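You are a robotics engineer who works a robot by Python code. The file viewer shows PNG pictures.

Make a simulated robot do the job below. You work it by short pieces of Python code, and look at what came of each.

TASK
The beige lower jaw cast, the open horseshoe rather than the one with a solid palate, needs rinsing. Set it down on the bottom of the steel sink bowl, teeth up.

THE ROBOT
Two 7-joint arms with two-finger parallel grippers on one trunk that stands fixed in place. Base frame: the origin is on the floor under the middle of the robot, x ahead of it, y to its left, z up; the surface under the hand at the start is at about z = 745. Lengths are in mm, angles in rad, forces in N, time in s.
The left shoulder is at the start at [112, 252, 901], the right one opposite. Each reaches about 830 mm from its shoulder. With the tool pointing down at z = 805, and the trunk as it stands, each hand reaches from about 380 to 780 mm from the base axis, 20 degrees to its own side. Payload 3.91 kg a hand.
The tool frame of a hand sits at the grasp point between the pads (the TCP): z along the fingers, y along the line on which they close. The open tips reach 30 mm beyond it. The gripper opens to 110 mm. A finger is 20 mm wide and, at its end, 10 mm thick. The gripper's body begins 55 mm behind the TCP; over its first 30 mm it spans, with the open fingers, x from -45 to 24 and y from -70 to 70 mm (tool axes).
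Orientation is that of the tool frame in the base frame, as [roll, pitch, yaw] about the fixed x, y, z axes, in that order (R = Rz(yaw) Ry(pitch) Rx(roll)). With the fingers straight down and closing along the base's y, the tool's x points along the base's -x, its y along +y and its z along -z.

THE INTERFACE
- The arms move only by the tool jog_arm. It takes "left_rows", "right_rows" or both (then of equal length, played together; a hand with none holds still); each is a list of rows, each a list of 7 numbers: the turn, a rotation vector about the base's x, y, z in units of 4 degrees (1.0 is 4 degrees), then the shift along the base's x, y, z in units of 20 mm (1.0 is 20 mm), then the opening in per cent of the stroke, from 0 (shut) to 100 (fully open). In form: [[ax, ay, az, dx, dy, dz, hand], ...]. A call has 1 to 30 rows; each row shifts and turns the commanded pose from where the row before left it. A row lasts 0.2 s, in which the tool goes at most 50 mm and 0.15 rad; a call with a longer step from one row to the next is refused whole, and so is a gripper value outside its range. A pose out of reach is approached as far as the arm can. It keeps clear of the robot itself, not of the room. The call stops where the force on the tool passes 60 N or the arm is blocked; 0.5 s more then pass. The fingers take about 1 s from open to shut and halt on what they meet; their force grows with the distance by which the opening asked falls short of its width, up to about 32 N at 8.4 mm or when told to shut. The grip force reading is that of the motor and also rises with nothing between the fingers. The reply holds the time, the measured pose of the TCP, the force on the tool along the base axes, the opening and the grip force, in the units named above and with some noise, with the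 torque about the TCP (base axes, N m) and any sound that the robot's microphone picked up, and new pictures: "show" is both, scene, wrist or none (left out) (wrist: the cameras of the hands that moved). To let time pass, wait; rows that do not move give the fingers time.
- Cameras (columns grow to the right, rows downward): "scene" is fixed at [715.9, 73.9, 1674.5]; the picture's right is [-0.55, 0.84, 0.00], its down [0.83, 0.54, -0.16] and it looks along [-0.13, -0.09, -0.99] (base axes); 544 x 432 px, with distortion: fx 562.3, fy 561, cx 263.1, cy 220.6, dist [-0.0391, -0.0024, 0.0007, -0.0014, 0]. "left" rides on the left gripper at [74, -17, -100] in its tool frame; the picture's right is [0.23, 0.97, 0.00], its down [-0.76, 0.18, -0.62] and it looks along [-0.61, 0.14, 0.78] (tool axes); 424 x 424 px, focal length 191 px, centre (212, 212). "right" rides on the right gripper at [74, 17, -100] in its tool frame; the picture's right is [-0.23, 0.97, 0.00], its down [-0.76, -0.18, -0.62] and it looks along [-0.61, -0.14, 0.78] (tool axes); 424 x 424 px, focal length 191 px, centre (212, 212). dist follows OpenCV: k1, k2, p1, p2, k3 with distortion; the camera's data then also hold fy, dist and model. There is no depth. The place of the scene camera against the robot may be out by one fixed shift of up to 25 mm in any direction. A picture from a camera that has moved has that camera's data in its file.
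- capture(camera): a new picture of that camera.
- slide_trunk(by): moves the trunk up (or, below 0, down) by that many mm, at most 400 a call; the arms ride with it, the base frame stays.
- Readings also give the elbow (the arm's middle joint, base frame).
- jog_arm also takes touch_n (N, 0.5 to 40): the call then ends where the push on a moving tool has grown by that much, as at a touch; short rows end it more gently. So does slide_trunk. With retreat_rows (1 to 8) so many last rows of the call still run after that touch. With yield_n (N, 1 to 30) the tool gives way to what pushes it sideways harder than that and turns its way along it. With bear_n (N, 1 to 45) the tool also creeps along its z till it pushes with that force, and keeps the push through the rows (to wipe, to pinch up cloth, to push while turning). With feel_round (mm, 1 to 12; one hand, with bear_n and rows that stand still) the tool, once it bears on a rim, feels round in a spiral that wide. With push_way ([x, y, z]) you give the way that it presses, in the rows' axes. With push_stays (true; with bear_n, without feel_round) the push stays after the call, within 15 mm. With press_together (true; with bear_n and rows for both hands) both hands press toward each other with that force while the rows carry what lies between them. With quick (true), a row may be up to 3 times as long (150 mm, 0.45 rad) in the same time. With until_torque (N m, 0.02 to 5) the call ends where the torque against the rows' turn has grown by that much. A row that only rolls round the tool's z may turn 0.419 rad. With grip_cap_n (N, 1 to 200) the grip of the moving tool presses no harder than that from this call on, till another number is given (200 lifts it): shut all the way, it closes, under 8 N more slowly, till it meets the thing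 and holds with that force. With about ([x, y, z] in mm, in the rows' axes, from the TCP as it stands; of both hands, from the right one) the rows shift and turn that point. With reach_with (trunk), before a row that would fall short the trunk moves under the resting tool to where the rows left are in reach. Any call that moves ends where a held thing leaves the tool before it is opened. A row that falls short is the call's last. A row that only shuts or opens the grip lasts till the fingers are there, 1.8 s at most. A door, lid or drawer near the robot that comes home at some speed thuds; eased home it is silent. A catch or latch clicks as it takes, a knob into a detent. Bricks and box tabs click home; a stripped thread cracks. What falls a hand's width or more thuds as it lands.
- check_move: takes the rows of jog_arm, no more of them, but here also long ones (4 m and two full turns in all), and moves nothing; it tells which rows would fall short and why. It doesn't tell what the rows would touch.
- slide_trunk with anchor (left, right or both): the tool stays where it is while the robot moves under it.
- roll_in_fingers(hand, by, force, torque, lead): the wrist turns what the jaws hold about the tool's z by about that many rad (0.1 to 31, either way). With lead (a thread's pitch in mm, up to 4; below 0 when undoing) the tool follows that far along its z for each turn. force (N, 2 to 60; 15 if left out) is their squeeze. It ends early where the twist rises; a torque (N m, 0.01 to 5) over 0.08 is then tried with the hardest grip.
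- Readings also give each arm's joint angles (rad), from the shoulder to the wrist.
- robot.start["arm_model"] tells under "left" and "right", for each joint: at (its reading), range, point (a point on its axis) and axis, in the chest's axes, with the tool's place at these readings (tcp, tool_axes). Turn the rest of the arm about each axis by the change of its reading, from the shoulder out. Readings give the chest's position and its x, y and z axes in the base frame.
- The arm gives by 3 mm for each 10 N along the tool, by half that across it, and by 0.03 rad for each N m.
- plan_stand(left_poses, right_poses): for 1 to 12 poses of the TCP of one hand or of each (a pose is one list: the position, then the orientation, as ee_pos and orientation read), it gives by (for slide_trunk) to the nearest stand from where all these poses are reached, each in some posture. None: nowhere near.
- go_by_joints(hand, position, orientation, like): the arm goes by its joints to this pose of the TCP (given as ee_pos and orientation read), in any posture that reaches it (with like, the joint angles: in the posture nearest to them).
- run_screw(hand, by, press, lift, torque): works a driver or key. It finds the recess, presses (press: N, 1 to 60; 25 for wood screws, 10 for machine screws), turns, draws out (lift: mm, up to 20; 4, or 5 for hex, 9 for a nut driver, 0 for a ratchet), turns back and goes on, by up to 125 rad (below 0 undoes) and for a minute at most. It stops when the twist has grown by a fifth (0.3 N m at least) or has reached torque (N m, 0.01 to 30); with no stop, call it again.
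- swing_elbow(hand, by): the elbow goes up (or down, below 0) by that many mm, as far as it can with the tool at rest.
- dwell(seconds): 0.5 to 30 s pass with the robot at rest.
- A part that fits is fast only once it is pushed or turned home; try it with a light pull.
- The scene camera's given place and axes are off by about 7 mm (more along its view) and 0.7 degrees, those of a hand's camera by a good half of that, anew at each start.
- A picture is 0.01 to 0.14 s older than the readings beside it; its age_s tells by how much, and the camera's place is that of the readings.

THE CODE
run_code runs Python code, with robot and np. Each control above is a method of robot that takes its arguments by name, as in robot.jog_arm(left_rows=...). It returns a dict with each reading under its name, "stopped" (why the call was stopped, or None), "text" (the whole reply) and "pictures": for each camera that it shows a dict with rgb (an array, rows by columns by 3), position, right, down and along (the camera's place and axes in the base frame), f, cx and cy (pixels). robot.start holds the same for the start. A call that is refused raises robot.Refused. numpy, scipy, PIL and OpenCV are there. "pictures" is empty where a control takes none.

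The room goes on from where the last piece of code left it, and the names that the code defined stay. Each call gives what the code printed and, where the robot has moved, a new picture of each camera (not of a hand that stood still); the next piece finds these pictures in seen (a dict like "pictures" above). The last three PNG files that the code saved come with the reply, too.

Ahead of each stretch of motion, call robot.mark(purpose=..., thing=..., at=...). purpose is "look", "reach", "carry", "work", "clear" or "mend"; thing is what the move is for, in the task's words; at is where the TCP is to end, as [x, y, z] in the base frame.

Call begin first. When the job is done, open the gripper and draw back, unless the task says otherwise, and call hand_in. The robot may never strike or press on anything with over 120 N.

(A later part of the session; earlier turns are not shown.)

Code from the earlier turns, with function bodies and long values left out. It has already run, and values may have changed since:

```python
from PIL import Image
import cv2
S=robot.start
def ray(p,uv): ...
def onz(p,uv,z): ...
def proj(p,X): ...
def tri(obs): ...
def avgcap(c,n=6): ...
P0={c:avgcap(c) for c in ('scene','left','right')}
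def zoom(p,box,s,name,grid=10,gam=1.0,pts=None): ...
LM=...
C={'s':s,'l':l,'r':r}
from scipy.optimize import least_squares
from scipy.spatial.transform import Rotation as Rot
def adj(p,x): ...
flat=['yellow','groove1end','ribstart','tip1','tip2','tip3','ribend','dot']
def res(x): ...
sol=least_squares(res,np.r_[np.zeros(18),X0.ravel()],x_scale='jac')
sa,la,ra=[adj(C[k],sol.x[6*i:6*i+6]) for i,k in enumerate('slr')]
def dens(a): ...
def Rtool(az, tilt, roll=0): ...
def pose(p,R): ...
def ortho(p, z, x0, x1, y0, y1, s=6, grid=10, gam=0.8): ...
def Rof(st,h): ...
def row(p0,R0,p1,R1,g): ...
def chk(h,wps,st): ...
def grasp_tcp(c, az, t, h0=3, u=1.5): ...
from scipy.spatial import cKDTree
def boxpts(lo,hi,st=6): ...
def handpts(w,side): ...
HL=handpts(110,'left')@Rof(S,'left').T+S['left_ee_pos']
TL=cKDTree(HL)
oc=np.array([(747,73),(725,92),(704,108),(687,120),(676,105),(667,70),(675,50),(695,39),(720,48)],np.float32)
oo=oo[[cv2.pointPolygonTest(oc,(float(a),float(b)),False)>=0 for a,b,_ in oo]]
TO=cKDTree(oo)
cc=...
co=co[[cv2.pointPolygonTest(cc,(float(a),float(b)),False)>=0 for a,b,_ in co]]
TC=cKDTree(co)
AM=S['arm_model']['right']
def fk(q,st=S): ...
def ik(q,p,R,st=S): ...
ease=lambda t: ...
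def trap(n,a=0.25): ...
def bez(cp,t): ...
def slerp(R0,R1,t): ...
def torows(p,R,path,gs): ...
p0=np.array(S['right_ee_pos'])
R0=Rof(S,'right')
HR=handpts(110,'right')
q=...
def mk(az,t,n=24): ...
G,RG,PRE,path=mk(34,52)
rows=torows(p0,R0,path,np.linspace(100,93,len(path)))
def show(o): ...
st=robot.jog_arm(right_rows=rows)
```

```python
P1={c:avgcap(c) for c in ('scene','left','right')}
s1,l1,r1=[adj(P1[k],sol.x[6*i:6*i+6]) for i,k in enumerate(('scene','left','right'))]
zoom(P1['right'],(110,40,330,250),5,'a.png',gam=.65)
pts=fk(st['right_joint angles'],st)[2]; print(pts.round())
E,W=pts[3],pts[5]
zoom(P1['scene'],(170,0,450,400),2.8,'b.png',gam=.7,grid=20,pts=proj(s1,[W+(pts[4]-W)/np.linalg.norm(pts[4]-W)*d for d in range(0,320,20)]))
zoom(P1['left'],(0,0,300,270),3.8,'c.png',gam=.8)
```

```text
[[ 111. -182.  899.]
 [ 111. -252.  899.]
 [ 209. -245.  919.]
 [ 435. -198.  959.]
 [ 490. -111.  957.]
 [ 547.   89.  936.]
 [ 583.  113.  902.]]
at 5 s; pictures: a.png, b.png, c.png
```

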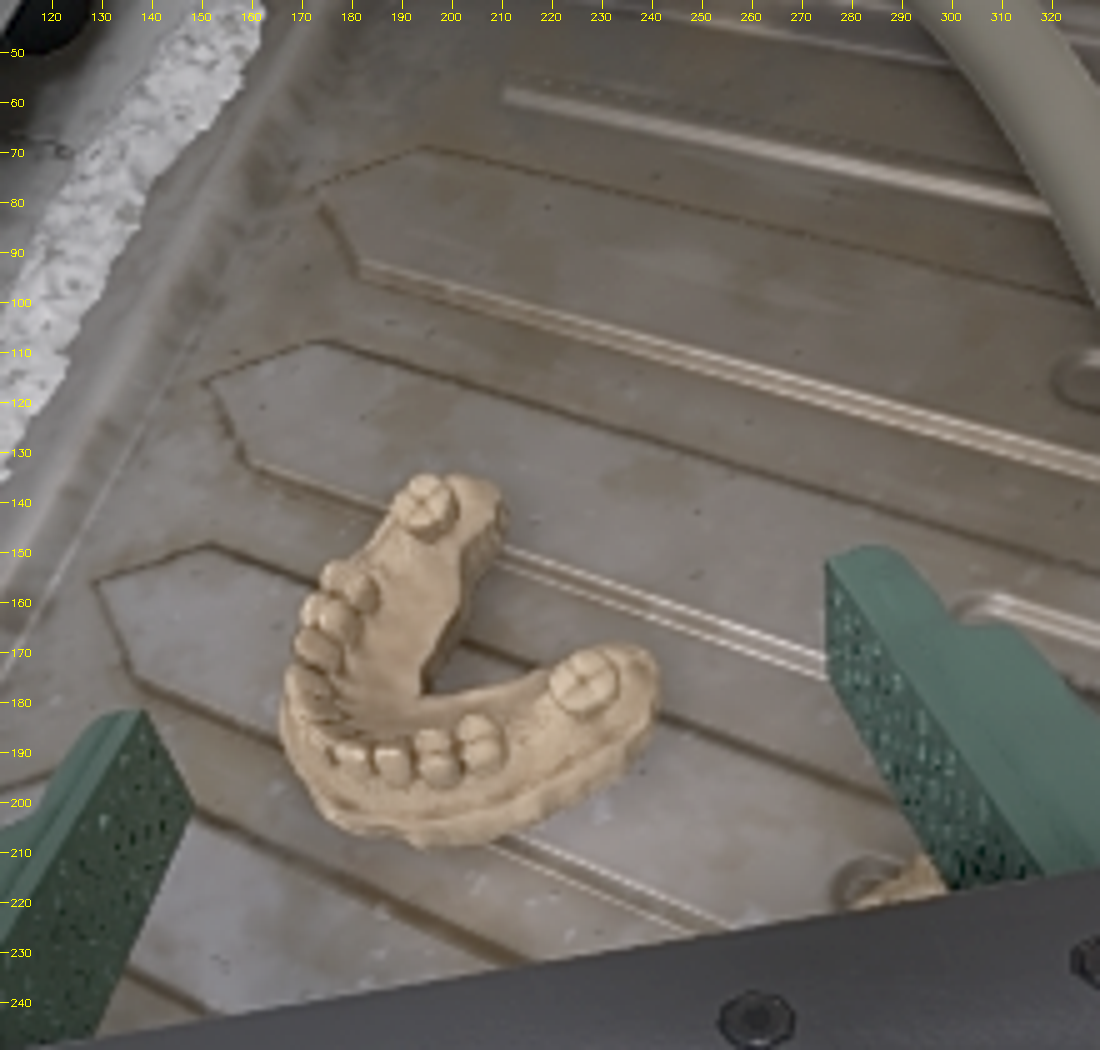

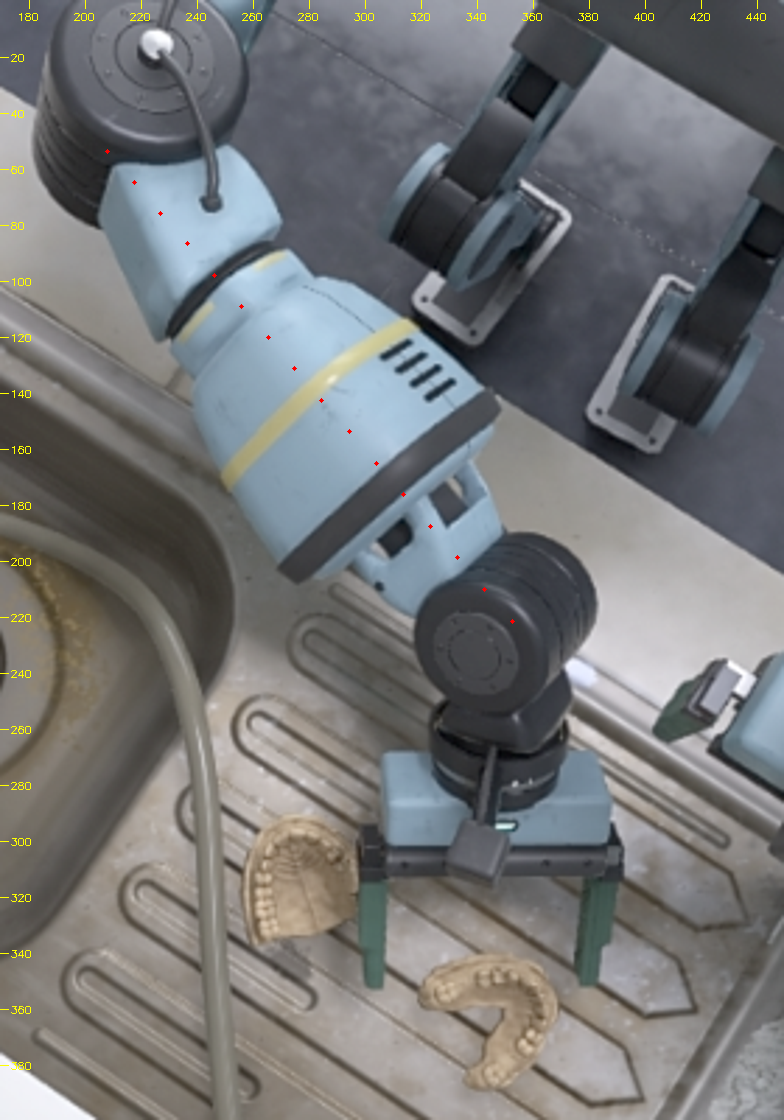

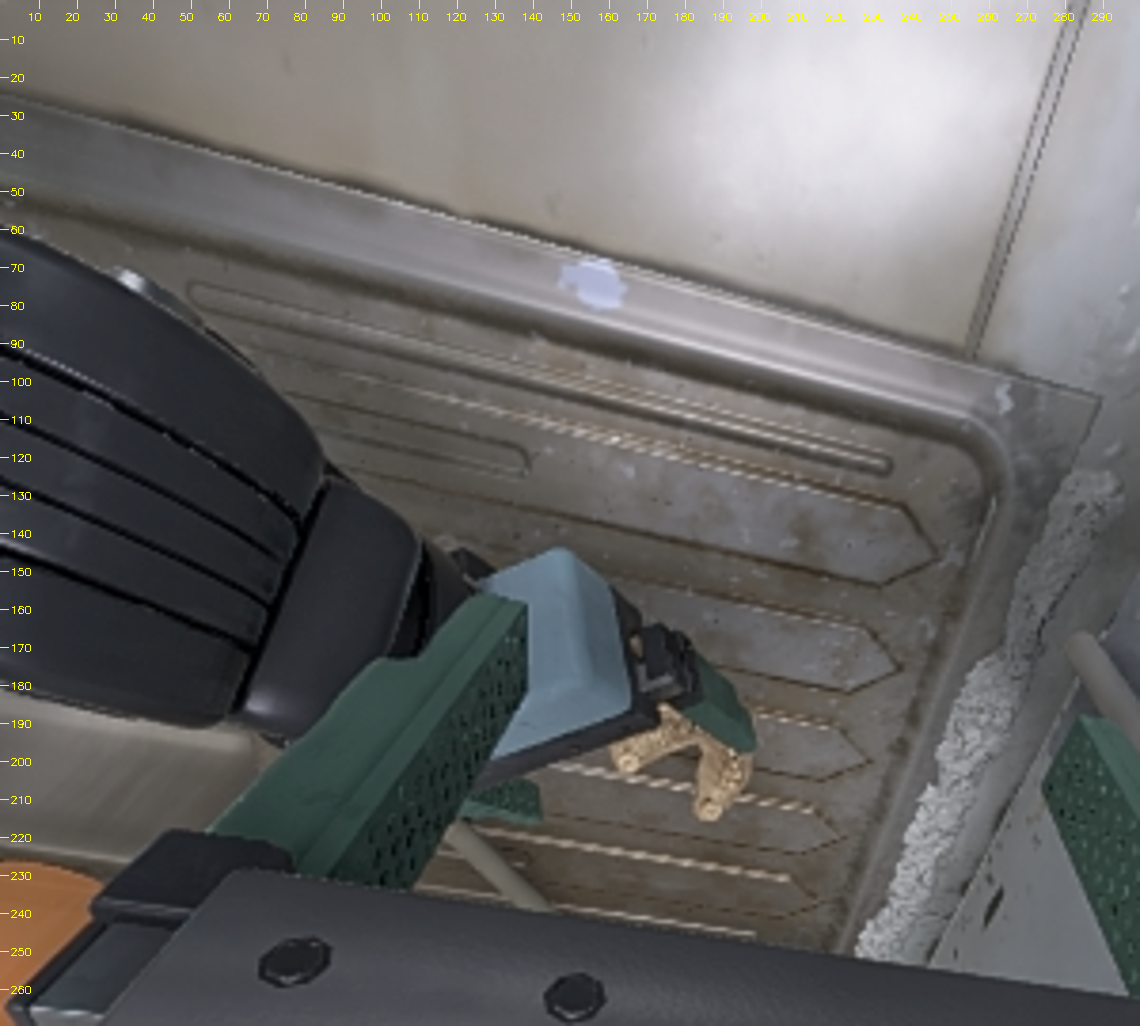

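```python
for n,o in {'molarA':[(r1,(226.5,176)),(sa,LM['molarA']['s']),(la,LM['molarA']['l']),(ra,LM['molarA']['r'])],
 'molarB':[(r1,(195,140)),(sa,LM['molarB']['s']),(la,LM['molarB']['l']),(ra,LM['molarB']['r'])],
 'tip3':[(r1,(128.3,156)),(sa,LM['tip3']['s']),(la,LM['tip3']['l'])],
 'c3far':[(r1,(152,148.5)),(sa,(381,394.3)),(la,(216,204.8))],
 'c4near':[(r1,(158.5,132)),(sa,(372.5,405.5)),(la,(214,213))]}.items(): print(n,tri(o))
Image.fromarray(np.hstack([ortho(r1,754,645,765,145,265,s=5,gam=.65),ortho(sa,754,645,765,145,265,s=5)])).save('a.png')
# sink model
xs,ys=np.meshgrid(np.arange(392,950,3.),np.arange(-560,40,3.))
def sdf(x,y):
    qx=np.abs(x-710)-(173-75);qy=np.abs(y+216)-(186-75)
    return np.hypot(np.maximum(qx,0),np.maximum(qy,0))+np.minimum(np.maximum(qx,qy),0)-75
d=sdf(xs,ys); sink=[np.stack([xs[d>0],ys[d>0],np.where(d[d>0]>15,749,744)],1)]
for z in range(615,744,4):
    ins=(744-z)*0.18+(0 if z>650 else 35-np.sqrt(35**2-(650-z)**2)); m=np.abs(d+ins)<1.6
    sink.append(np.stack([xs[m],ys[m],np.full(m.sum(),z)],1))
TS=cKDTree(np.vstack(sink))
hose=dens(np.array([(900,-290,760),(860,-285,715),(820,-288,690),(780,-295,680),(740,-300,660),(697,-297,646),(656,-283,631),(626,-256,628),(611,-218,632),(603,-165,658),(609,-110,706),(628,-67,745),(654,-32,759),(690,1,761),(731,33,759),(788,75,752)],float)); TH=cKDTree(hose)
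prof=[(20,35),(50,38),(75,45),(82,65),(100,66),(120,64),(145,60),(170,55),(190,48),(210,36),(250,40),(290,48)]
def armpts(q,st):
    _,_,pts,ax=fk(q,st);W=pts[5];a=(pts[4]-W)/np.linalg.norm(pts[4]-W);u=np.cross(a,[0,0,1]);u/=np.linalg.norm(u);v=np.cross(a,u)
    th=np.linspace(0,2*np.pi,40)[:,None]
    return np.vstack([W+a*d+r*(np.cos(th)*u+np.sin(th)*v) for d,r in prof]),pts
def ik3(q,p,R,q3,st):
    q=np.array(q,float);q[2]=q3;idx=[0,1,3,4,5,6]
    for i in range(60):
        p0,R0,pts,ax=fk(q,st); e=np.r_[(p-p0)/300,Rot.from_matrix(R@R0.T).as_rotvec()]
        if np.linalg.norm(e)<1e-3:break
        J=np.vstack([np.cross(ax,p0-pts).T/300,ax.T])[:,idx]; dq=J.T@np.linalg.solve(J@J.T+1e-4*np.eye(6),e); q[idx]+=dq*min(1,.25/np.abs(dq).max())
    return q
H9=handpts(94,'right')
for az in (10,25,40,50,60,70):
    Pp,Rp=grasp_tcp((780,-146,615),az,52);H=H9@Rp.T+Pp
    print('az',az,Pp.round(),'hand-sink',TS.query(H)[0].min().round(),'hand-hose',TH.query(H)[0].min().round()-9)
    q=st['right_joint angles']
    for q3 in (-1.5,-1.75,-2,-2.25,-2.5):
        q=ik3(q,Pp,Rp,q3,st);A,pts=armpts(q,st)
        print('   ',q.round(2),'elbow',pts[3].round(),'rim',TS.query(A)[0].min().round(),'hose',TH.query(A)[0].min().round()-9)
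```

```text
molarA (array([710. , 178.9, 768.1]), [4.9, 2.1, 1.3, 1.8])
molarB (array([732.7, 225.1, 770. ]), [3.8, 0.7, 1.5, 1.9])
tip3 (array([697.3, 308.9, 746. ]), [3.2, 1.2, 2.5])
c3far (array([716.7, 285.4, 745.6]), [3.0, 0.7, 2.4])
c4near (array([737.9, 284.5, 748.9]), [3.0, 2.5, 2.6])
az 10 [ 764. -149.  644.] hand-sink 3.0 hand-hose 26.0
    [ 1.98  0.52 -1.5   1.39 -2.59  0.83  1.06] elbow [ 401. -390.  808.] rim 1.0 hose 61.0
    [ 2.14  0.51 -1.75  1.39 -2.54  0.75  1.23] elbow [ 411. -389.  847.] rim 0.0 hose 67.0
    [ 2.29  0.47 -2.    1.39 -2.52  0.66  1.42] elbow [ 420. -378.  886.] rim 1.0 hose 72.0
    [ 2.43  0.39 -2.25  1.39 -2.52  0.57  1.65] elbow [ 427. -357.  924.] rim 10.0 hose 78.0
    [ 2.55  0.27 -2.5   1.39 -2.58  0.47  1.94] elbow [ 432. -324.  959.] rim 24.0 hose 80.0
az 25 [ 766. -153.  644.] hand-sink 6.0 hand-hose 39.0
    [ 1.99  0.58 -1.5   1.35 -2.29  0.6   0.63] elbow [ 394. -408.  813.] rim 1.0 hose 84.0
    [ 2.14  0.57 -1.75  1.35 -2.27  0.5   0.8 ] elbow [ 403. -406.  849.] rim 1.0 hose 88.0
    [ 2.28  0.53 -2.    1.35 -2.3   0.39  1.01] elbow [ 412. -397.  885.] rim 2.0 hose 93.0
    [ 2.42  0.46 -2.25  1.35 -2.43  0.28  1.34] elbow [ 420. -378.  920.] rim 11.0 hose 98.0
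    [ 2.53  0.35 -2.5   1.35 -2.83  0.2   1.95] elbow [ 427. -348.  953.] rim 24.0 hose 99.0
az 40 [ 768. -156.  644.] hand-sink 7.0 hand-hose 35.0
    [ 2.    0.58 -1.5   1.22 -1.68  0.5  -0.11] elbow [ 394. -410.  818.] rim 1.0 hose 92.0
    [ 2.14  0.58 -1.75  1.22 -1.52  0.38 -0.1 ] elbow [ 402. -409.  850.] rim 1.0 hose 95.0
    [ 2.27  0.54 -2.    1.22 -1.27  0.25 -0.18] elbow [ 410. -400.  881.] rim 9.0 hose 100.0
    [ 2.39  0.48 -2.25  1.22 -0.7   0.14 -0.57] elbow [ 418. -383.  912.] rim 18.0 hose 105.0
    [ 2.5   0.38 -2.5   1.22  0.65  0.13 -1.73] elbow [ 425. -358.  941.] rim 28.0 hose 110.0
az 50 [ 770. -158.  644.] hand-sink 3.0 hand-hose 23.0
    [ 2.01  0.55 -1.5   1.08 -1.24  0.57 -0.64] elbow [ 399. -401.  820.] rim 1.0 hose 85.0
    [ 2.14  0.55 -1.75  1.08 -0.98  0.47 -0.74] elbow [ 406. -400.  849.] rim 2.0 hose 89.0
    [ 2.26  0.52 -2.    1.08 -0.61  0.39 -0.94] elbow [ 413. -392.  877.] rim 14.0 hose 93.0
    [ 2.37  0.46 -2.25  1.08 -0.12  0.34 -1.26] elbow [ 421. -377.  904.] rim 26.0 hose 98.0
    [ 2.46  0.37 -2.5   1.08  0.44  0.37 -1.63] elbow [ 427. -355.  929.] rim 34.0 hose 103.0
az 60 [ 772. -160.  644.] hand-sink 4.0 hand-hose 15.0
    [ 2.03  0.49 -1.5   0.89 -0.95  0.75 -1.04] elbow [ 409. -382.  822.] rim 1.0 hose 79.0
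    [ 2.13  0.49 -1.75  0.89 -0.67  0.67 -1.15] elbow [ 414. -381.  846.] rim 9.0 hose 82.0
    [ 2.23  0.46 -2.    0.89 -0.36  0.62 -1.29] elbow [ 420. -374.  869.] rim 20.0 hose 86.0
    [ 2.32  0.41 -2.25  0.89 -0.    0.61 -1.47] elbow [ 426. -362.  891.] rim 34.0 hose 90.0
    [ 2.4   0.33 -2.5   0.89  0.37  0.63 -1.66] elbow [ 432. -343.  910.] rim 41.0 hose 93.0
az 70 [ 775. -161.  644.] hand-sink 3.0 hand-hose 12.0
    [ 2.05  0.36 -1.5   0.59 -0.78  1.   -1.36] elbow [ 424. -342.  824.] rim 7.0 hose 72.0
    [ 2.12  0.36 -1.75  0.59 -0.52  0.95 -1.42] elbow [ 427. -341.  839.] rim 14.0 hose 75.0
    [ 2.19  0.34 -2.    0.59 -0.25  0.92 -1.51] elbow [ 431. -337.  853.] rim 24.0 hose 77.0
    [ 2.25  0.3  -2.25  0.59  0.04  0.92 -1.6 ] elbow [ 434. -329.  866.] rim 35.0 hose 80.0
    [ 2.3   0.25 -2.5   0.59  0.33  0.93 -1.69] elbow [ 438. -318.  877.] rim 41.0 hose 82.0
at 5 s; pictures: a.png
```

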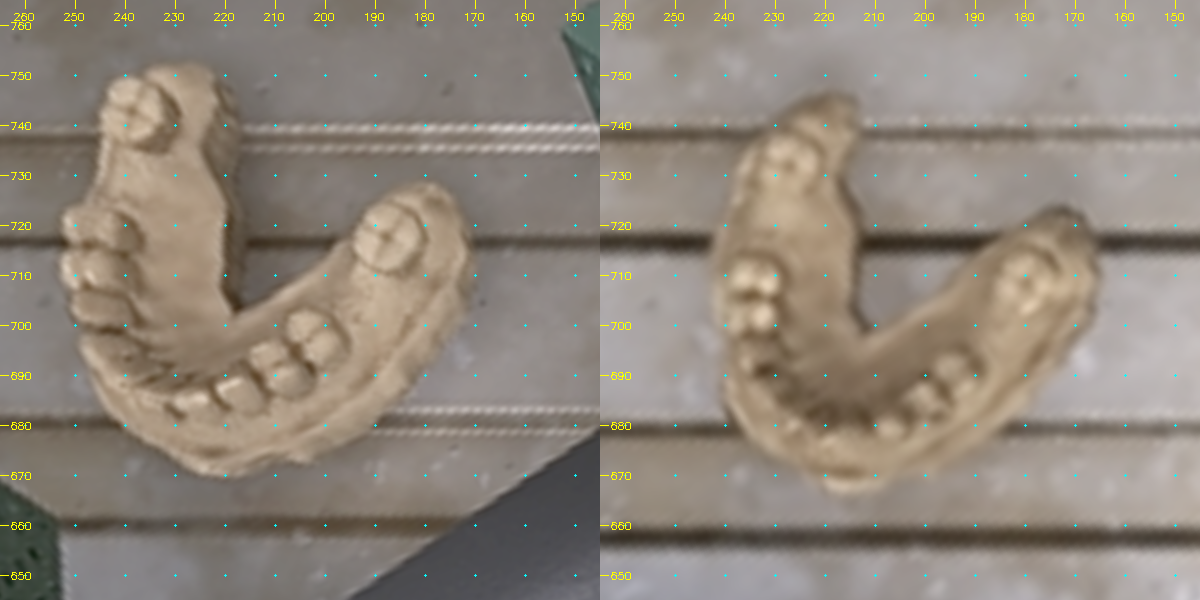

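```python
pT=np.array(st['right_ee_pos']);RT=Rof(st,'right');w=st['right_opening']/2
ft=np.array([(10,w,30),(-10,w,30),(10,-w,30),(-10,-w,30),(10,w+10,30),(10,-w-10,30)])@RT.T+pT
print(proj(P1['right'],ft).round(1),proj(r1,ft).round(1),proj(s1,ft).round(1),proj(l1,ft).round(1),sep='\n')
zoom(P1['right'],(110,120,310,230),6,'a.png',gam=.6,pts=proj(P1['right'],ft))
zoom(P1['scene'],(285,300,405,400),9,'b.png',gam=.7,pts=proj(s1,ft))
zoom(P1['left'],(115,160,235,240),9,'c.png',gam=.7,pts=proj(l1,ft))
```

```text
[[277.9 159.1]
 [278.4 183.3]
 [142.  187.9]
 [152.6 207.7]
 [292.6 156. ]
 [130.3 190.3]]
[[276.8 156.5]
 [277.4 180.9]
 [140.4 185.8]
 [151.2 205.9]
 [291.5 153.3]
 [128.7 188.4]]
[[308.2 353. ]
 [307.2 344.1]
 [376.8 352.3]
 [374.4 343.4]
 [301.6 353. ]
 [383.3 352.2]]
[[142.9 215.9]
 [141.5 206. ]
 [193.6 199.6]
 [191.3 189.2]
 [138.4 217.4]
 [198.8 197.9]]
at 5 s; pictures: a.png, b.png, c.png
```

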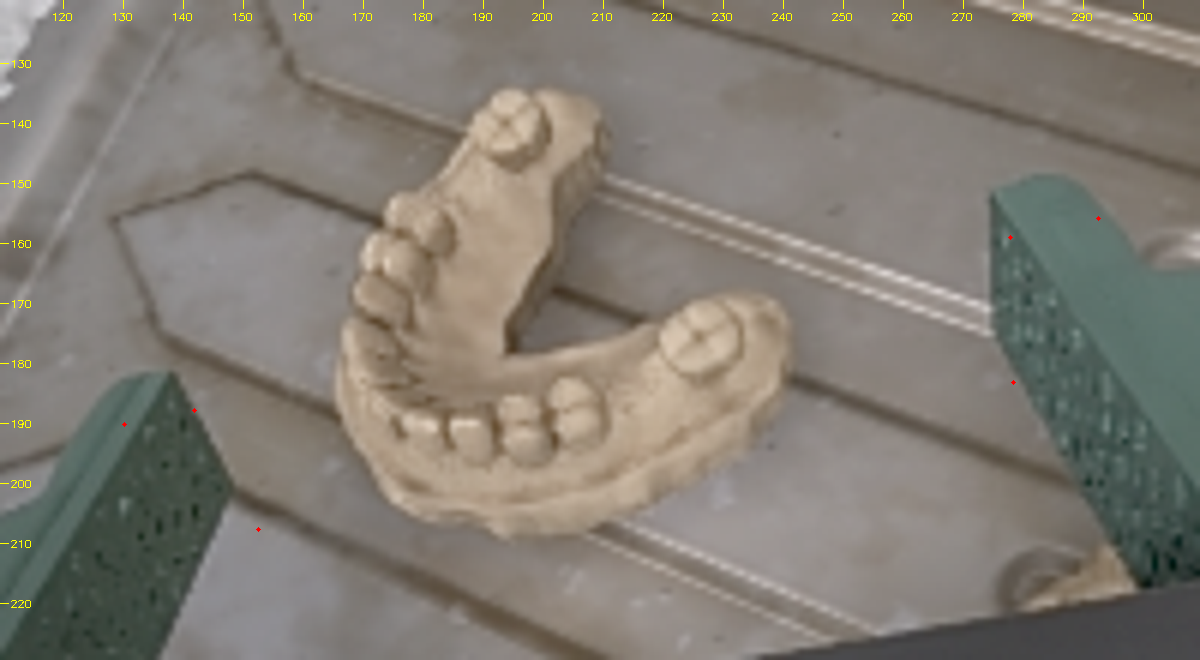

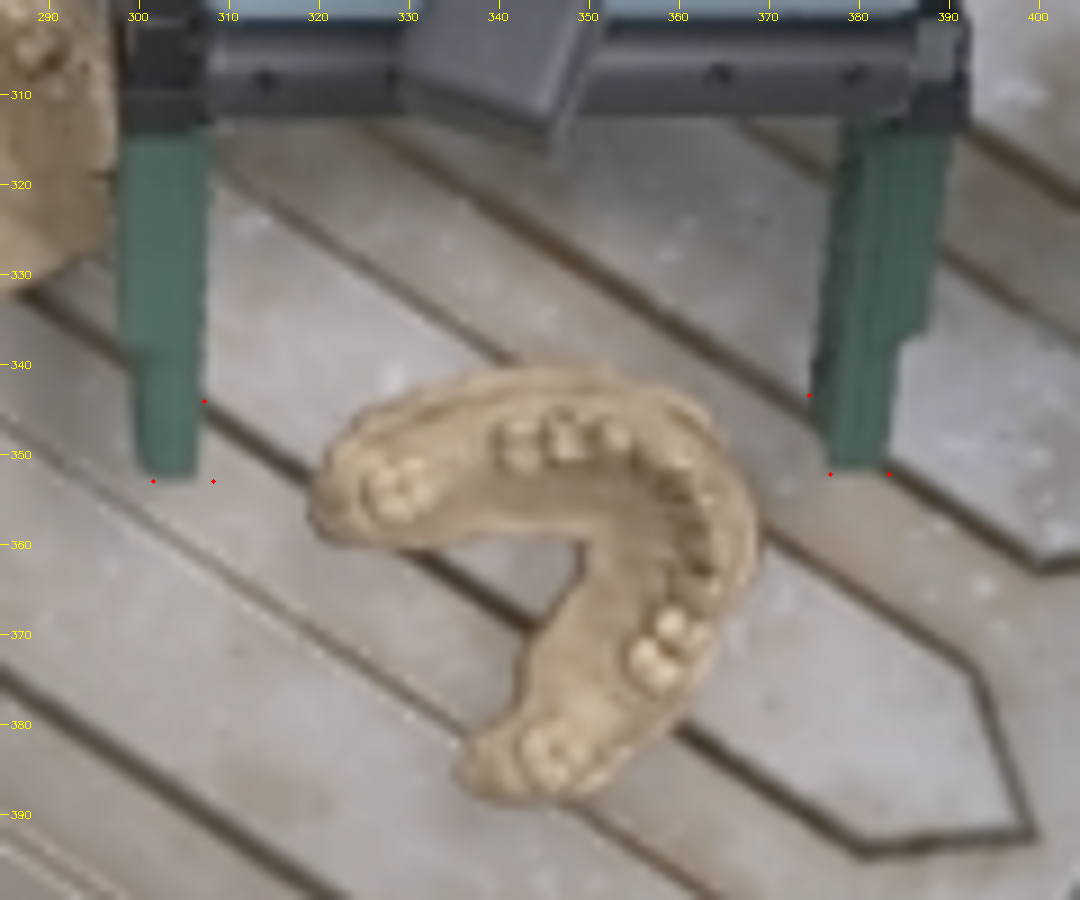

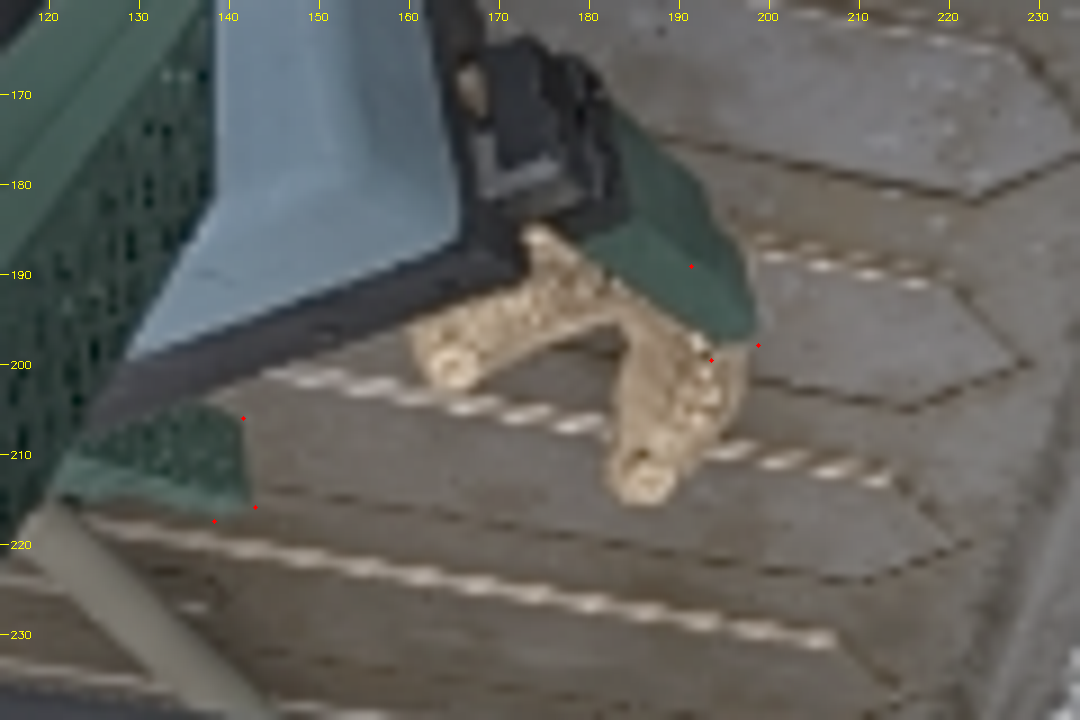

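```python
C.update(R=P1['right'],L=P1['left'])
LM['molarA']['R']=(226.5,176);LM['molarB']['R']=(194.5,140);LM['tip3']['R']=(128.3,156)
LM['c3far']=dict(R=(152,148.5),s=(381,394.3),l=(216,204.8))
LM['c3near']=dict(R=(136.3,175.5),s=(392.7,373.7))
LM['tip4']=dict(R=(150.5,116.3),s=(380,423.7),l=(222.3,220))
LM['c4far']=dict(R=(174,107.8),s=(361.3,426),l=(210.5,224))
flat+=['c3far','c3near','tip4','c4far']
names=list(LM)
X0=np.array([tri([(C[k],v) for k,v in LM[n].items()])[0] for n in names])
pL=np.array(S['left_ee_pos']);RL=Rof(S,'left')
fixed=[('R',ft[0],(274.8,152)),('R',ft[1],(275,176)),('R',ft[2],(138.3,181.3)),('R',ft[3],(148.7,200.5)),('s',ft[0],(306.6,352.5)),('s',ft[2],(376.5,351.8)),('L',ft[0],(142.2,215.3)),('L',ft[1],(141.2,205.5)),
('l',pL+RL@[10,-55,30],(138.3,158.5)),('l',pL+RL@[-10,-55,30],(138.3,182.3)),('l',pL+RL@[10,55,30],(284.3,188.5)),('l',pL+RL@[-10,55,30],(274,206.8))]
ci={'s':0,'l':1,'L':1,'r':2,'R':2}
def res(x):
    cs={k:adj(C[k],x[6*i:6*i+6]) for k,i in ci.items()}
    X=x[18:].reshape(-1,3); R=[]
    for n,Xi in zip(names,X):
        for k,v in LM[n].items(): R+=list((proj(cs[k],Xi)[0]-v)/0.6)
    for k,Xi,v in fixed: R+=list((proj(cs[k],Xi)[0]-v)/0.9)
    R+=list(x[:3]/14)+list(x[3:6]/.009)+list(x[6:9]/3)+list(x[9:12]/.006)+list(x[12:15]/3)+list(x[15:18]/.006)
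    zz=np.array([X[names.index(n),2] for n in flat]); R+=list((zz-zz.mean())/1.5)
    zz=np.array([X[names.index(n),2] for n in ('corner','grout','edgegrout')]); R+=list((zz-zz.mean())/1.)+[(zz.mean()-744)/4]
    return np.array(R)
sol=least_squares(res,np.r_[np.zeros(18),X0.ravel()],x_scale='jac')
print(sol.cost,sol.x[:18].round(3).tolist())
for n,X in zip(names,sol.x[18:].reshape(-1,3)): print(n,X.round(1))
cal=lambda p,c: adj(p,sol.x[{'scene':0,'left':6,'right':12}[c]:][:6])
sa,la,ra=[cal(P0[k],k) for k in ('scene','left','right')]; r1=cal(P1['right'],'right')
Image.fromarray(np.hstack([ortho(r1,754,645,765,145,265,s=5,gam=.65),ortho(sa,754,645,765,145,265,s=5)])).save('a.png')
```

```text
27.742663385910586 [-5.481, -3.296, 1.939, 0.011, -0.01, -0.009, -1.394, -0.855, 1.843, -0.0, 0.003, 0.004, 2.437, 5.144, 0.772, -0.001, 0.003, -0.001]
drain [ 718.7 -209.3  605.7]
blue [509.8 146.2 749.4]
yellow [633.4 104.2 745.3]
groove1end [580.1 121.5 746. ]
ribstart [547.6  -4.3 744. ]
molarA [709.4 178.7 770.2]
molarB [732.2 224.9 771. ]
tip1 [579.  305.9 744.6]
tip2 [637.8 307.3 744.6]
tip3 [697.3 308.2 744.9]
ribend [546.3 273.4 744.8]
corner [ 501.9 -452.5  744.9]
grout [ 500.  -155.1  745.2]
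edgegrout [ 394.6 -155.   743.8]
dot [570.8 -48.3 744.5]
c3far [716.9 284.8 744.3]
c3near [679.2 284.4 745.5]
tip4 [755.5 308.6 744.6]
c4far [775.4 285.1 744.3]
at 5 s; pictures: a.png
```

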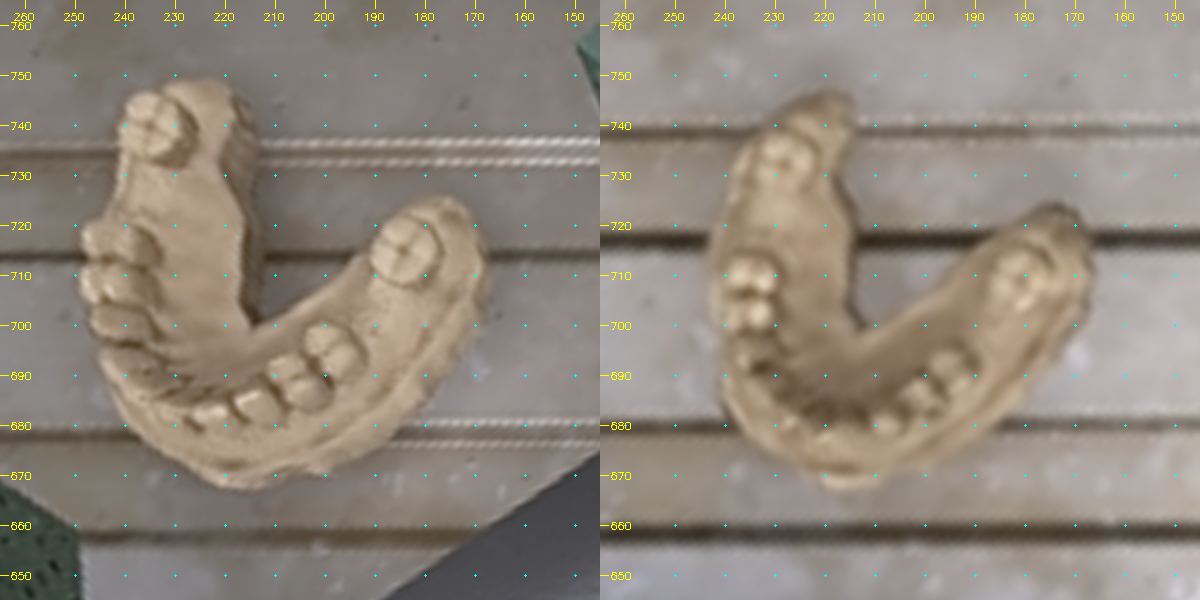

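```python
G,RG=grasp_tcp((700.5,203.3,745.3),34,52,h0=2.7)
path=[(bez([PRE,G+[-2,-3,22],G],u),RG) for u in trap(8,.35)]
rows=torows(PRE,RG,path,93)
for p,R in path:
    H=handpts(104,'right')@R.T+p; print(p.round(),TC.query(H)[0].min().round(),TO.query(H)[0].min().round(),TL.query(H)[0].min().round())
c=robot.check_move(right_rows=rows)['text'];print(c)
if c.startswith('every'):
    robot.mark(purpose='reach',thing='beige lower jaw cast',at=[float(v) for v in G])
    st=robot.jog_arm(right_rows=rows,touch_n=6); show(st)
    p=avgcap('right',3); zoom(p,(100,90,320,260),5,'a.png',gam=.6)
    p=avgcap('scene',3); zoom(p,(250,270,420,410),6,'b.png',gam=.7)
```

```text
[674. 173. 816.] 22.0 31.0 34.0
[677. 178. 811.] 17.0 27.0 32.0
[680. 183. 804.] 13.0 25.0 28.0
[683. 187. 796.] 12.0 22.0 27.0
[685. 190. 789.] 12.0 19.0 29.0
[686. 193. 782.] 13.0 15.0 32.0
[687. 194. 776.] 13.0 12.0 35.0
[687. 194. 774.] 13.0 11.0 37.0
every row is in reach
{'stopped': None, 'time': 8.0, 'left_ee_pos': [549.9, 235.7, 983.1], 'right_ee_pos': [686.6, 195.2, 774.5], 'right_orientation': [3.14, -0.902, 0.595], 'right_wrist_force': [0.4, 0.0, 0.1], 'right_torque': [0.02, 0.02, -0.01], 'right_opening': 103.9, 'right_grip_force': 0.0, 'right_joint angles': [2.4, -0.169, -1.775, 1.087, -2.1, 0.775, 0.998], 'right_elbow': [438.4, -165.2, 932.0], "right joints allow a turn about the tool's z of": [2.443, -0.175], 'chest position': [97.4, -1.7, 913.7]}
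at 8 s; pictures: scene, right, a.png, b.png
```

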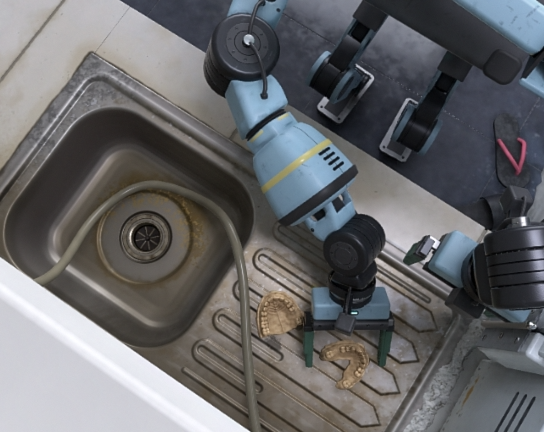

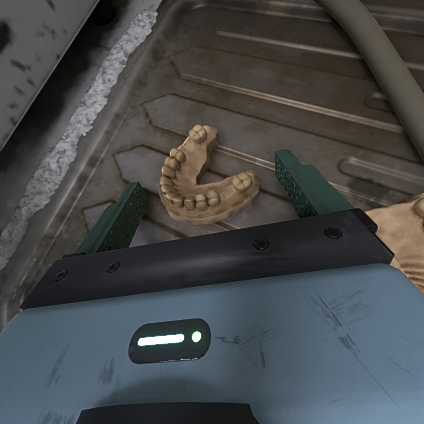

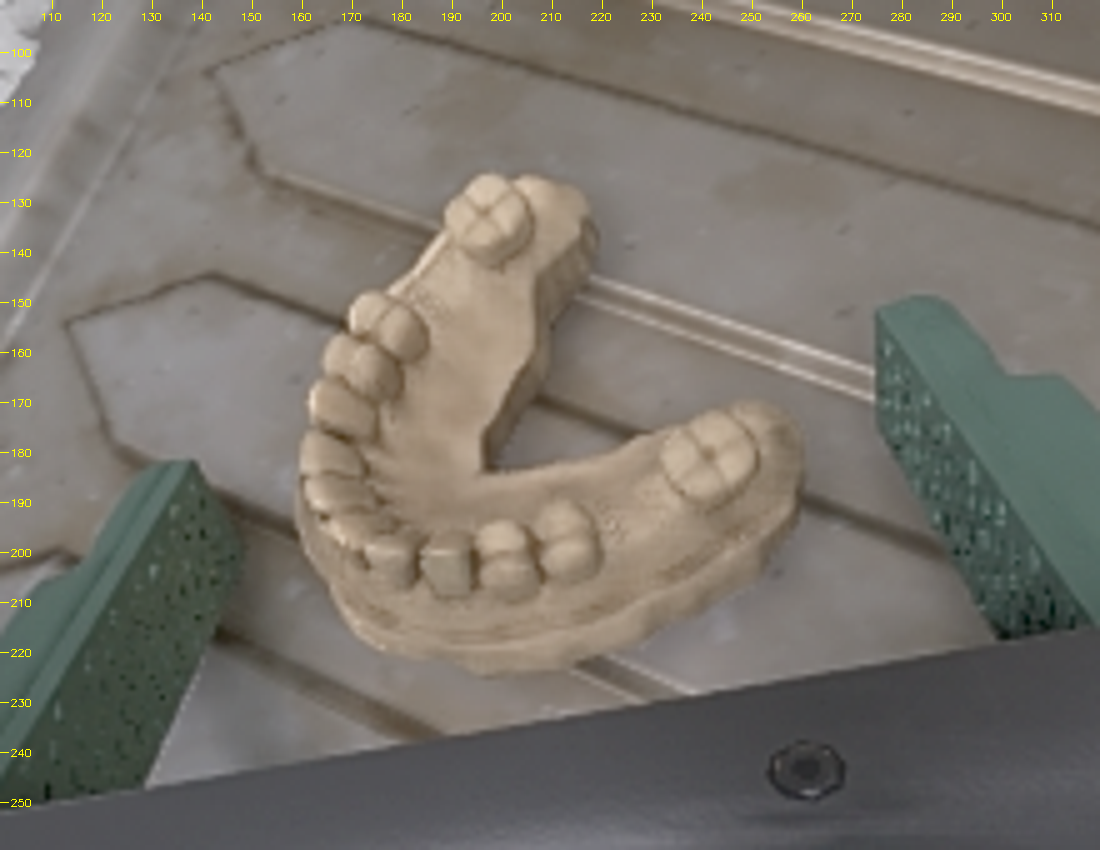

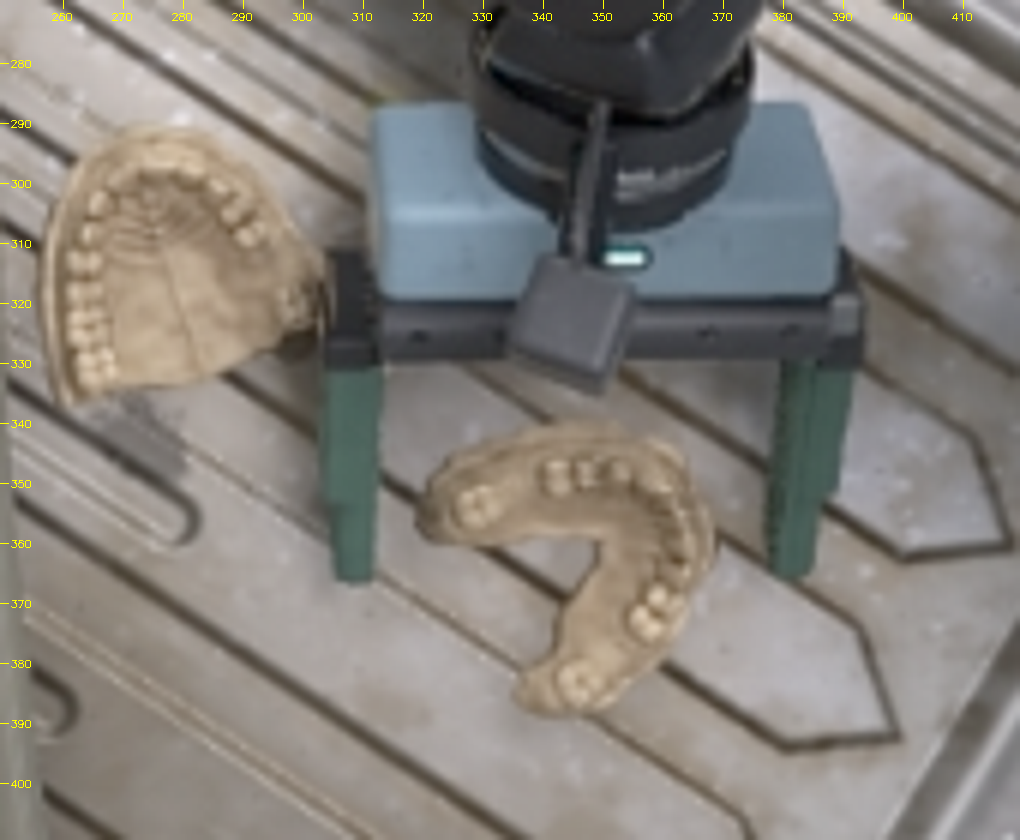

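```python
Pg=avgcap('right',3)
st=robot.jog_arm(right_rows=[[0,0,0,0,0,0,0]],grip_cap_n=20); show(st)
p=avgcap('right',3); zoom(p,(100,90,320,260),5,'a.png',gam=.6)
```

```text
{'stopped': None, 'time': 9.3, 'left_ee_pos': [549.9, 235.8, 983.1], 'right_ee_pos': [686.5, 195.3, 774.3], 'right_orientation': [3.14, -0.902, 0.595], 'right_wrist_force': [-0.1, 0.1, -0.1], 'right_mean force': [-0.25, 0.09, -0.2], 'right_torque': [-0.03, 0.01, 0.01], 'right_opening': 79.8, 'right_grip_force': 18.3, 'right_joint angles': [2.4, -0.169, -1.775, 1.087, -2.1, 0.775, 0.998], 'right_elbow': [438.4, -165.2, 932.0], "right joints allow a turn about the tool's z of": [2.443, -0.175], 'chest position': [97.4, -1.7, 913.7]}
at 9 s; pictures: scene, right, a.png
```

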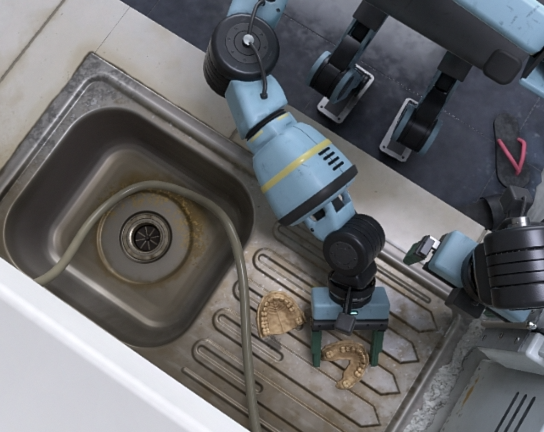

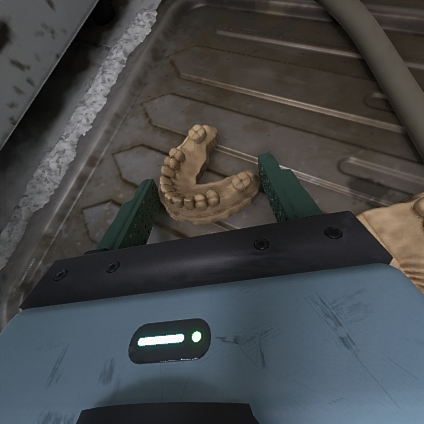

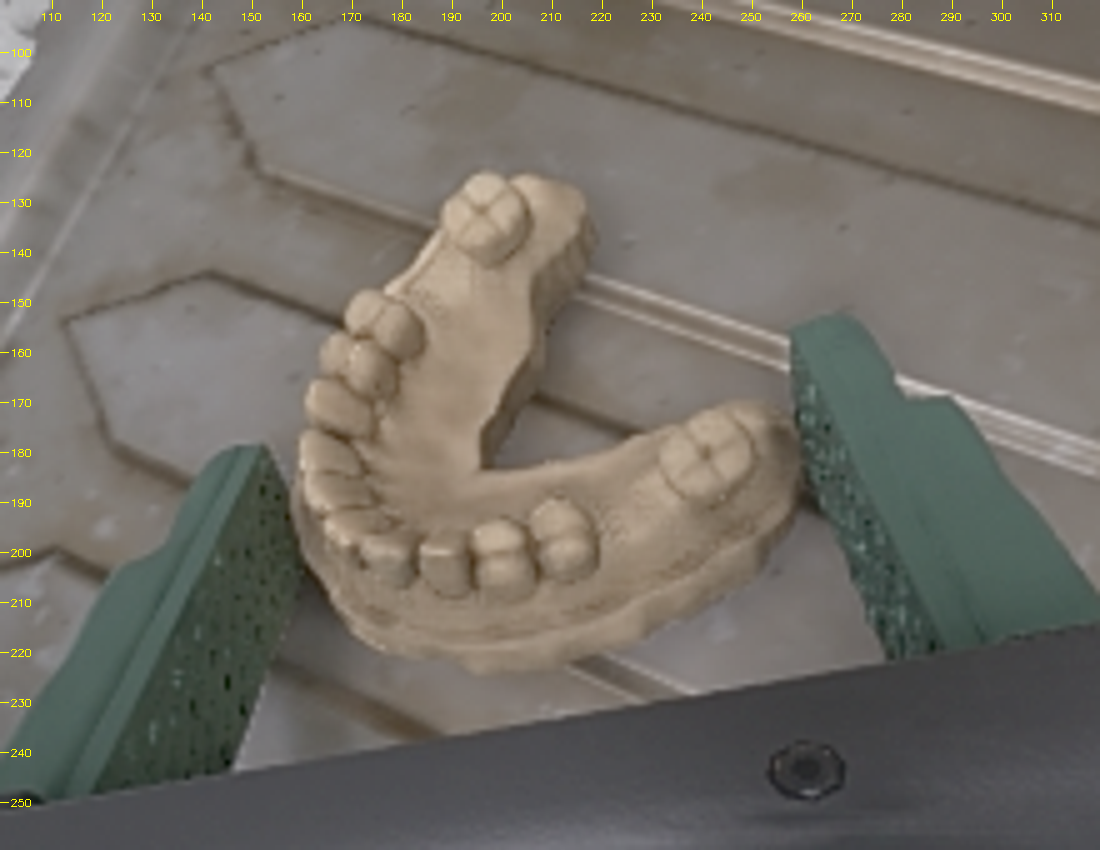

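```python
Pg=p
UP=G+[-2,-22,55]
path=[(bez([G,G+[0,-1,35],UP],u),RG) for u in trap(7,.4)]
rows=torows(G,RG,path,0)
for p_,R in path:
    H=handpts(80,'right')@R.T+p_; print(p_.round(),TO.query(H)[0].min().round(),TL.query(H)[0].min().round())
c=robot.check_move(right_rows=rows)['text'];print(c)
if c.startswith('every'):
    robot.mark(purpose='carry',thing='beige lower jaw cast',at=[772,-158,645])
    st=robot.jog_arm(right_rows=rows); show(st)
    p=avgcap('right',3); zoom(p,(100,90,320,260),5,'a.png',gam=.6)
```

```text
[687. 194. 778.] 16.0 34.0
[687. 193. 788.] 23.0 27.0
[687. 190. 800.] 31.0 23.0
[687. 186. 811.] 37.0 25.0
[686. 180. 821.] 41.0 27.0
[685. 175. 827.] 45.0 31.0
[685. 172. 829.] 46.0 34.0
every row is in reach
{'stopped': None, 'time': 11.2, 'left_ee_pos': [550.0, 235.8, 983.0], 'right_ee_pos': [685.8, 171.7, 830.1], 'right_orientation': [3.14, -0.904, 0.596], 'right_wrist_force': [0.2, 0.6, -1.0], 'right_torque': [-0.02, 0.04, 0.01], 'right_opening': 79.8, 'right_grip_force': 17.9, 'right_joint angles': [2.484, -0.091, -1.709, 1.171, -2.019, 0.841, 0.935], 'right_elbow': [436.8, -193.6, 960.4], "right joints allow a turn about the tool's z of": [2.618, -4.014], 'chest position': [97.5, -1.7, 913.6]}
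at 11 s; pictures: scene, right, a.png
```

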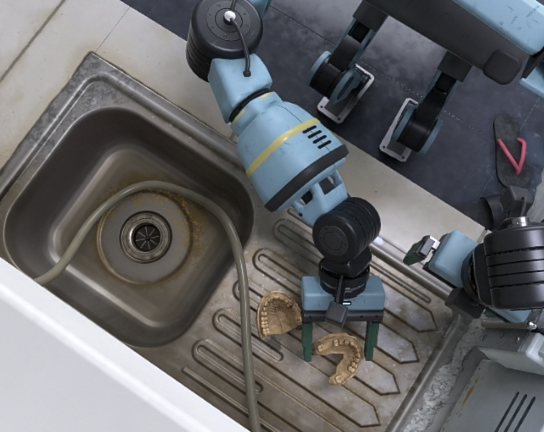

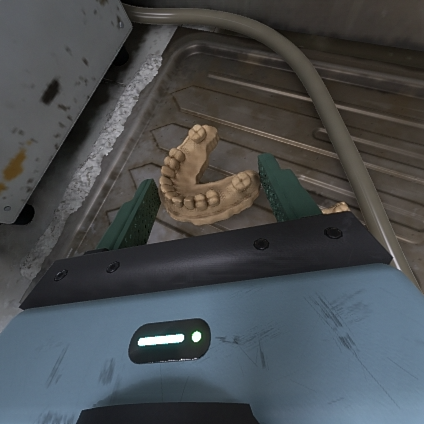

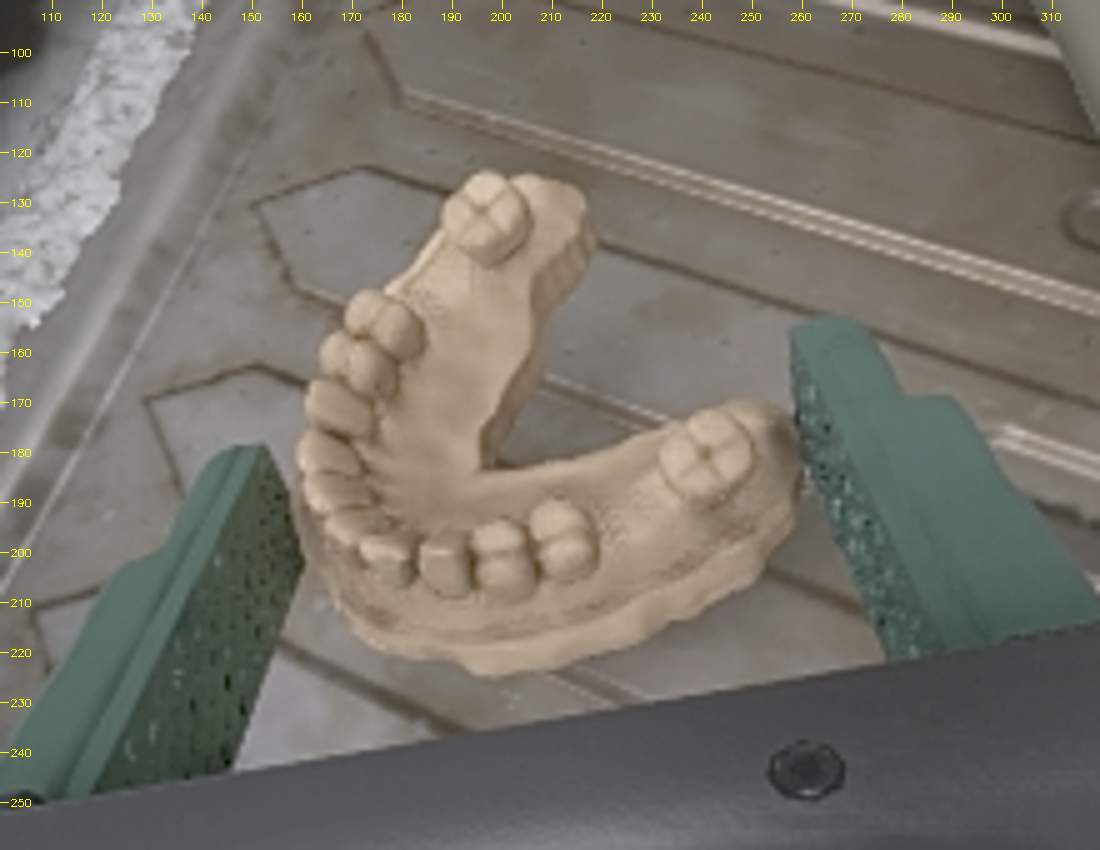

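```python
castT=(co+[0.5,0.8,0]-G)@RG
Pp,Rp=grasp_tcp((780,-146,615),48,52)
OV=Pp+[-5,0,160]
q0=np.array(st['right_joint angles'])
for q3 in (-1.7,-2.0,-2.2,-2.4):
    q=q0.copy()
    for u in np.linspace(0,1,20): q=ik3(q,UP+(OV-UP)*u,slerp(RG,Rp,u),q0[2]+(q3-q0[2])*u,st)
    print(q3,q.round(2),fk(q,st)[2][3].round())
    qq=q.copy()
    for u in np.linspace(0,1,12): qq=ik(qq,OV+(Pp-OV)*u,Rp,st)
    A,pts=armpts(qq,st);print('   down',qq.round(2),pts[3].round(),TS.query(A)[0].min().round())
for u in np.linspace(0,1,11):
    p_,R,pts,_=fk(q0+(q-q0)*u,st); H=np.vstack([handpts(80,'right'),castT])@R.T+p_
    print(p_.round(),'tilt',np.degrees(np.arccos(min(1,(R@RG.T)[2,2]))).round(),'zmin',H[:,2].min().round(),TO.query(H)[0].min().round(),TH.query(H)[0].min().round()-9,TL.query(H)[0].min().round())
```

```text
-1.7 [ 2.4   0.63 -1.7   1.26 -1.19  0.66 -0.35] [ 398. -425.  928.]
   down [ 2.09  0.56 -1.67  1.12 -1.17  0.47 -0.58] [ 404. -406.  840.] 0.0
-2.0 [ 2.57  0.59 -2.    1.26 -0.88  0.53 -0.49] [ 397. -416.  968.]
   down [ 2.21  0.54 -1.91  1.12 -0.87  0.38 -0.73] [ 411. -401.  868.] 9.0
-2.2 [ 2.67  0.54 -2.2   1.26 -0.59  0.45 -0.66] [ 396. -404.  994.]
   down [ 2.29  0.51 -2.06  1.12 -0.6   0.32 -0.89] [ 416. -394.  886.] 16.0
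-2.4 [ 2.76  0.47 -2.4   1.26 -0.21  0.41 -0.91] [ 396. -386. 1019.]
   down [ 2.36  0.47 -2.22  1.12 -0.24  0.29 -1.14] [ 421. -383.  904.] 24.0
[687. 171. 830.] tilt 0.0 zmin 800.0 39.0 91.0 35.0
[694. 142. 813.] tilt 5.0 zmin 779.0 13.0 59.0 64.0
[700. 112. 801.] tilt 9.0 zmin 763.0 0.0 29.0 98.0
[706.  82. 792.] tilt 11.0 zmin 752.0 0.0 1.0 125.0
[712.  51. 787.] tilt 12.0 zmin 745.0 0.0 -8.0 154.0
[719.  20. 785.] tilt 12.0 zmin 743.0 0.0 -9.0 185.0
[726. -12. 786.] tilt 11.0 zmin 745.0 3.0 -9.0 217.0
[735. -45. 789.] tilt 9.0 zmin 750.0 36.0 2.0 249.0
[745. -80. 794.] tilt 6.0 zmin 757.0 72.0 35.0 282.0
[ 755. -117.  799.] tilt 3.0 zmin 766.0 110.0 71.0 316.0
[ 764. -158.  804.] tilt 0.0 zmin 775.0 152.0 108.0 353.0
at 11 s; pictures: none, as the robot has not moved
```

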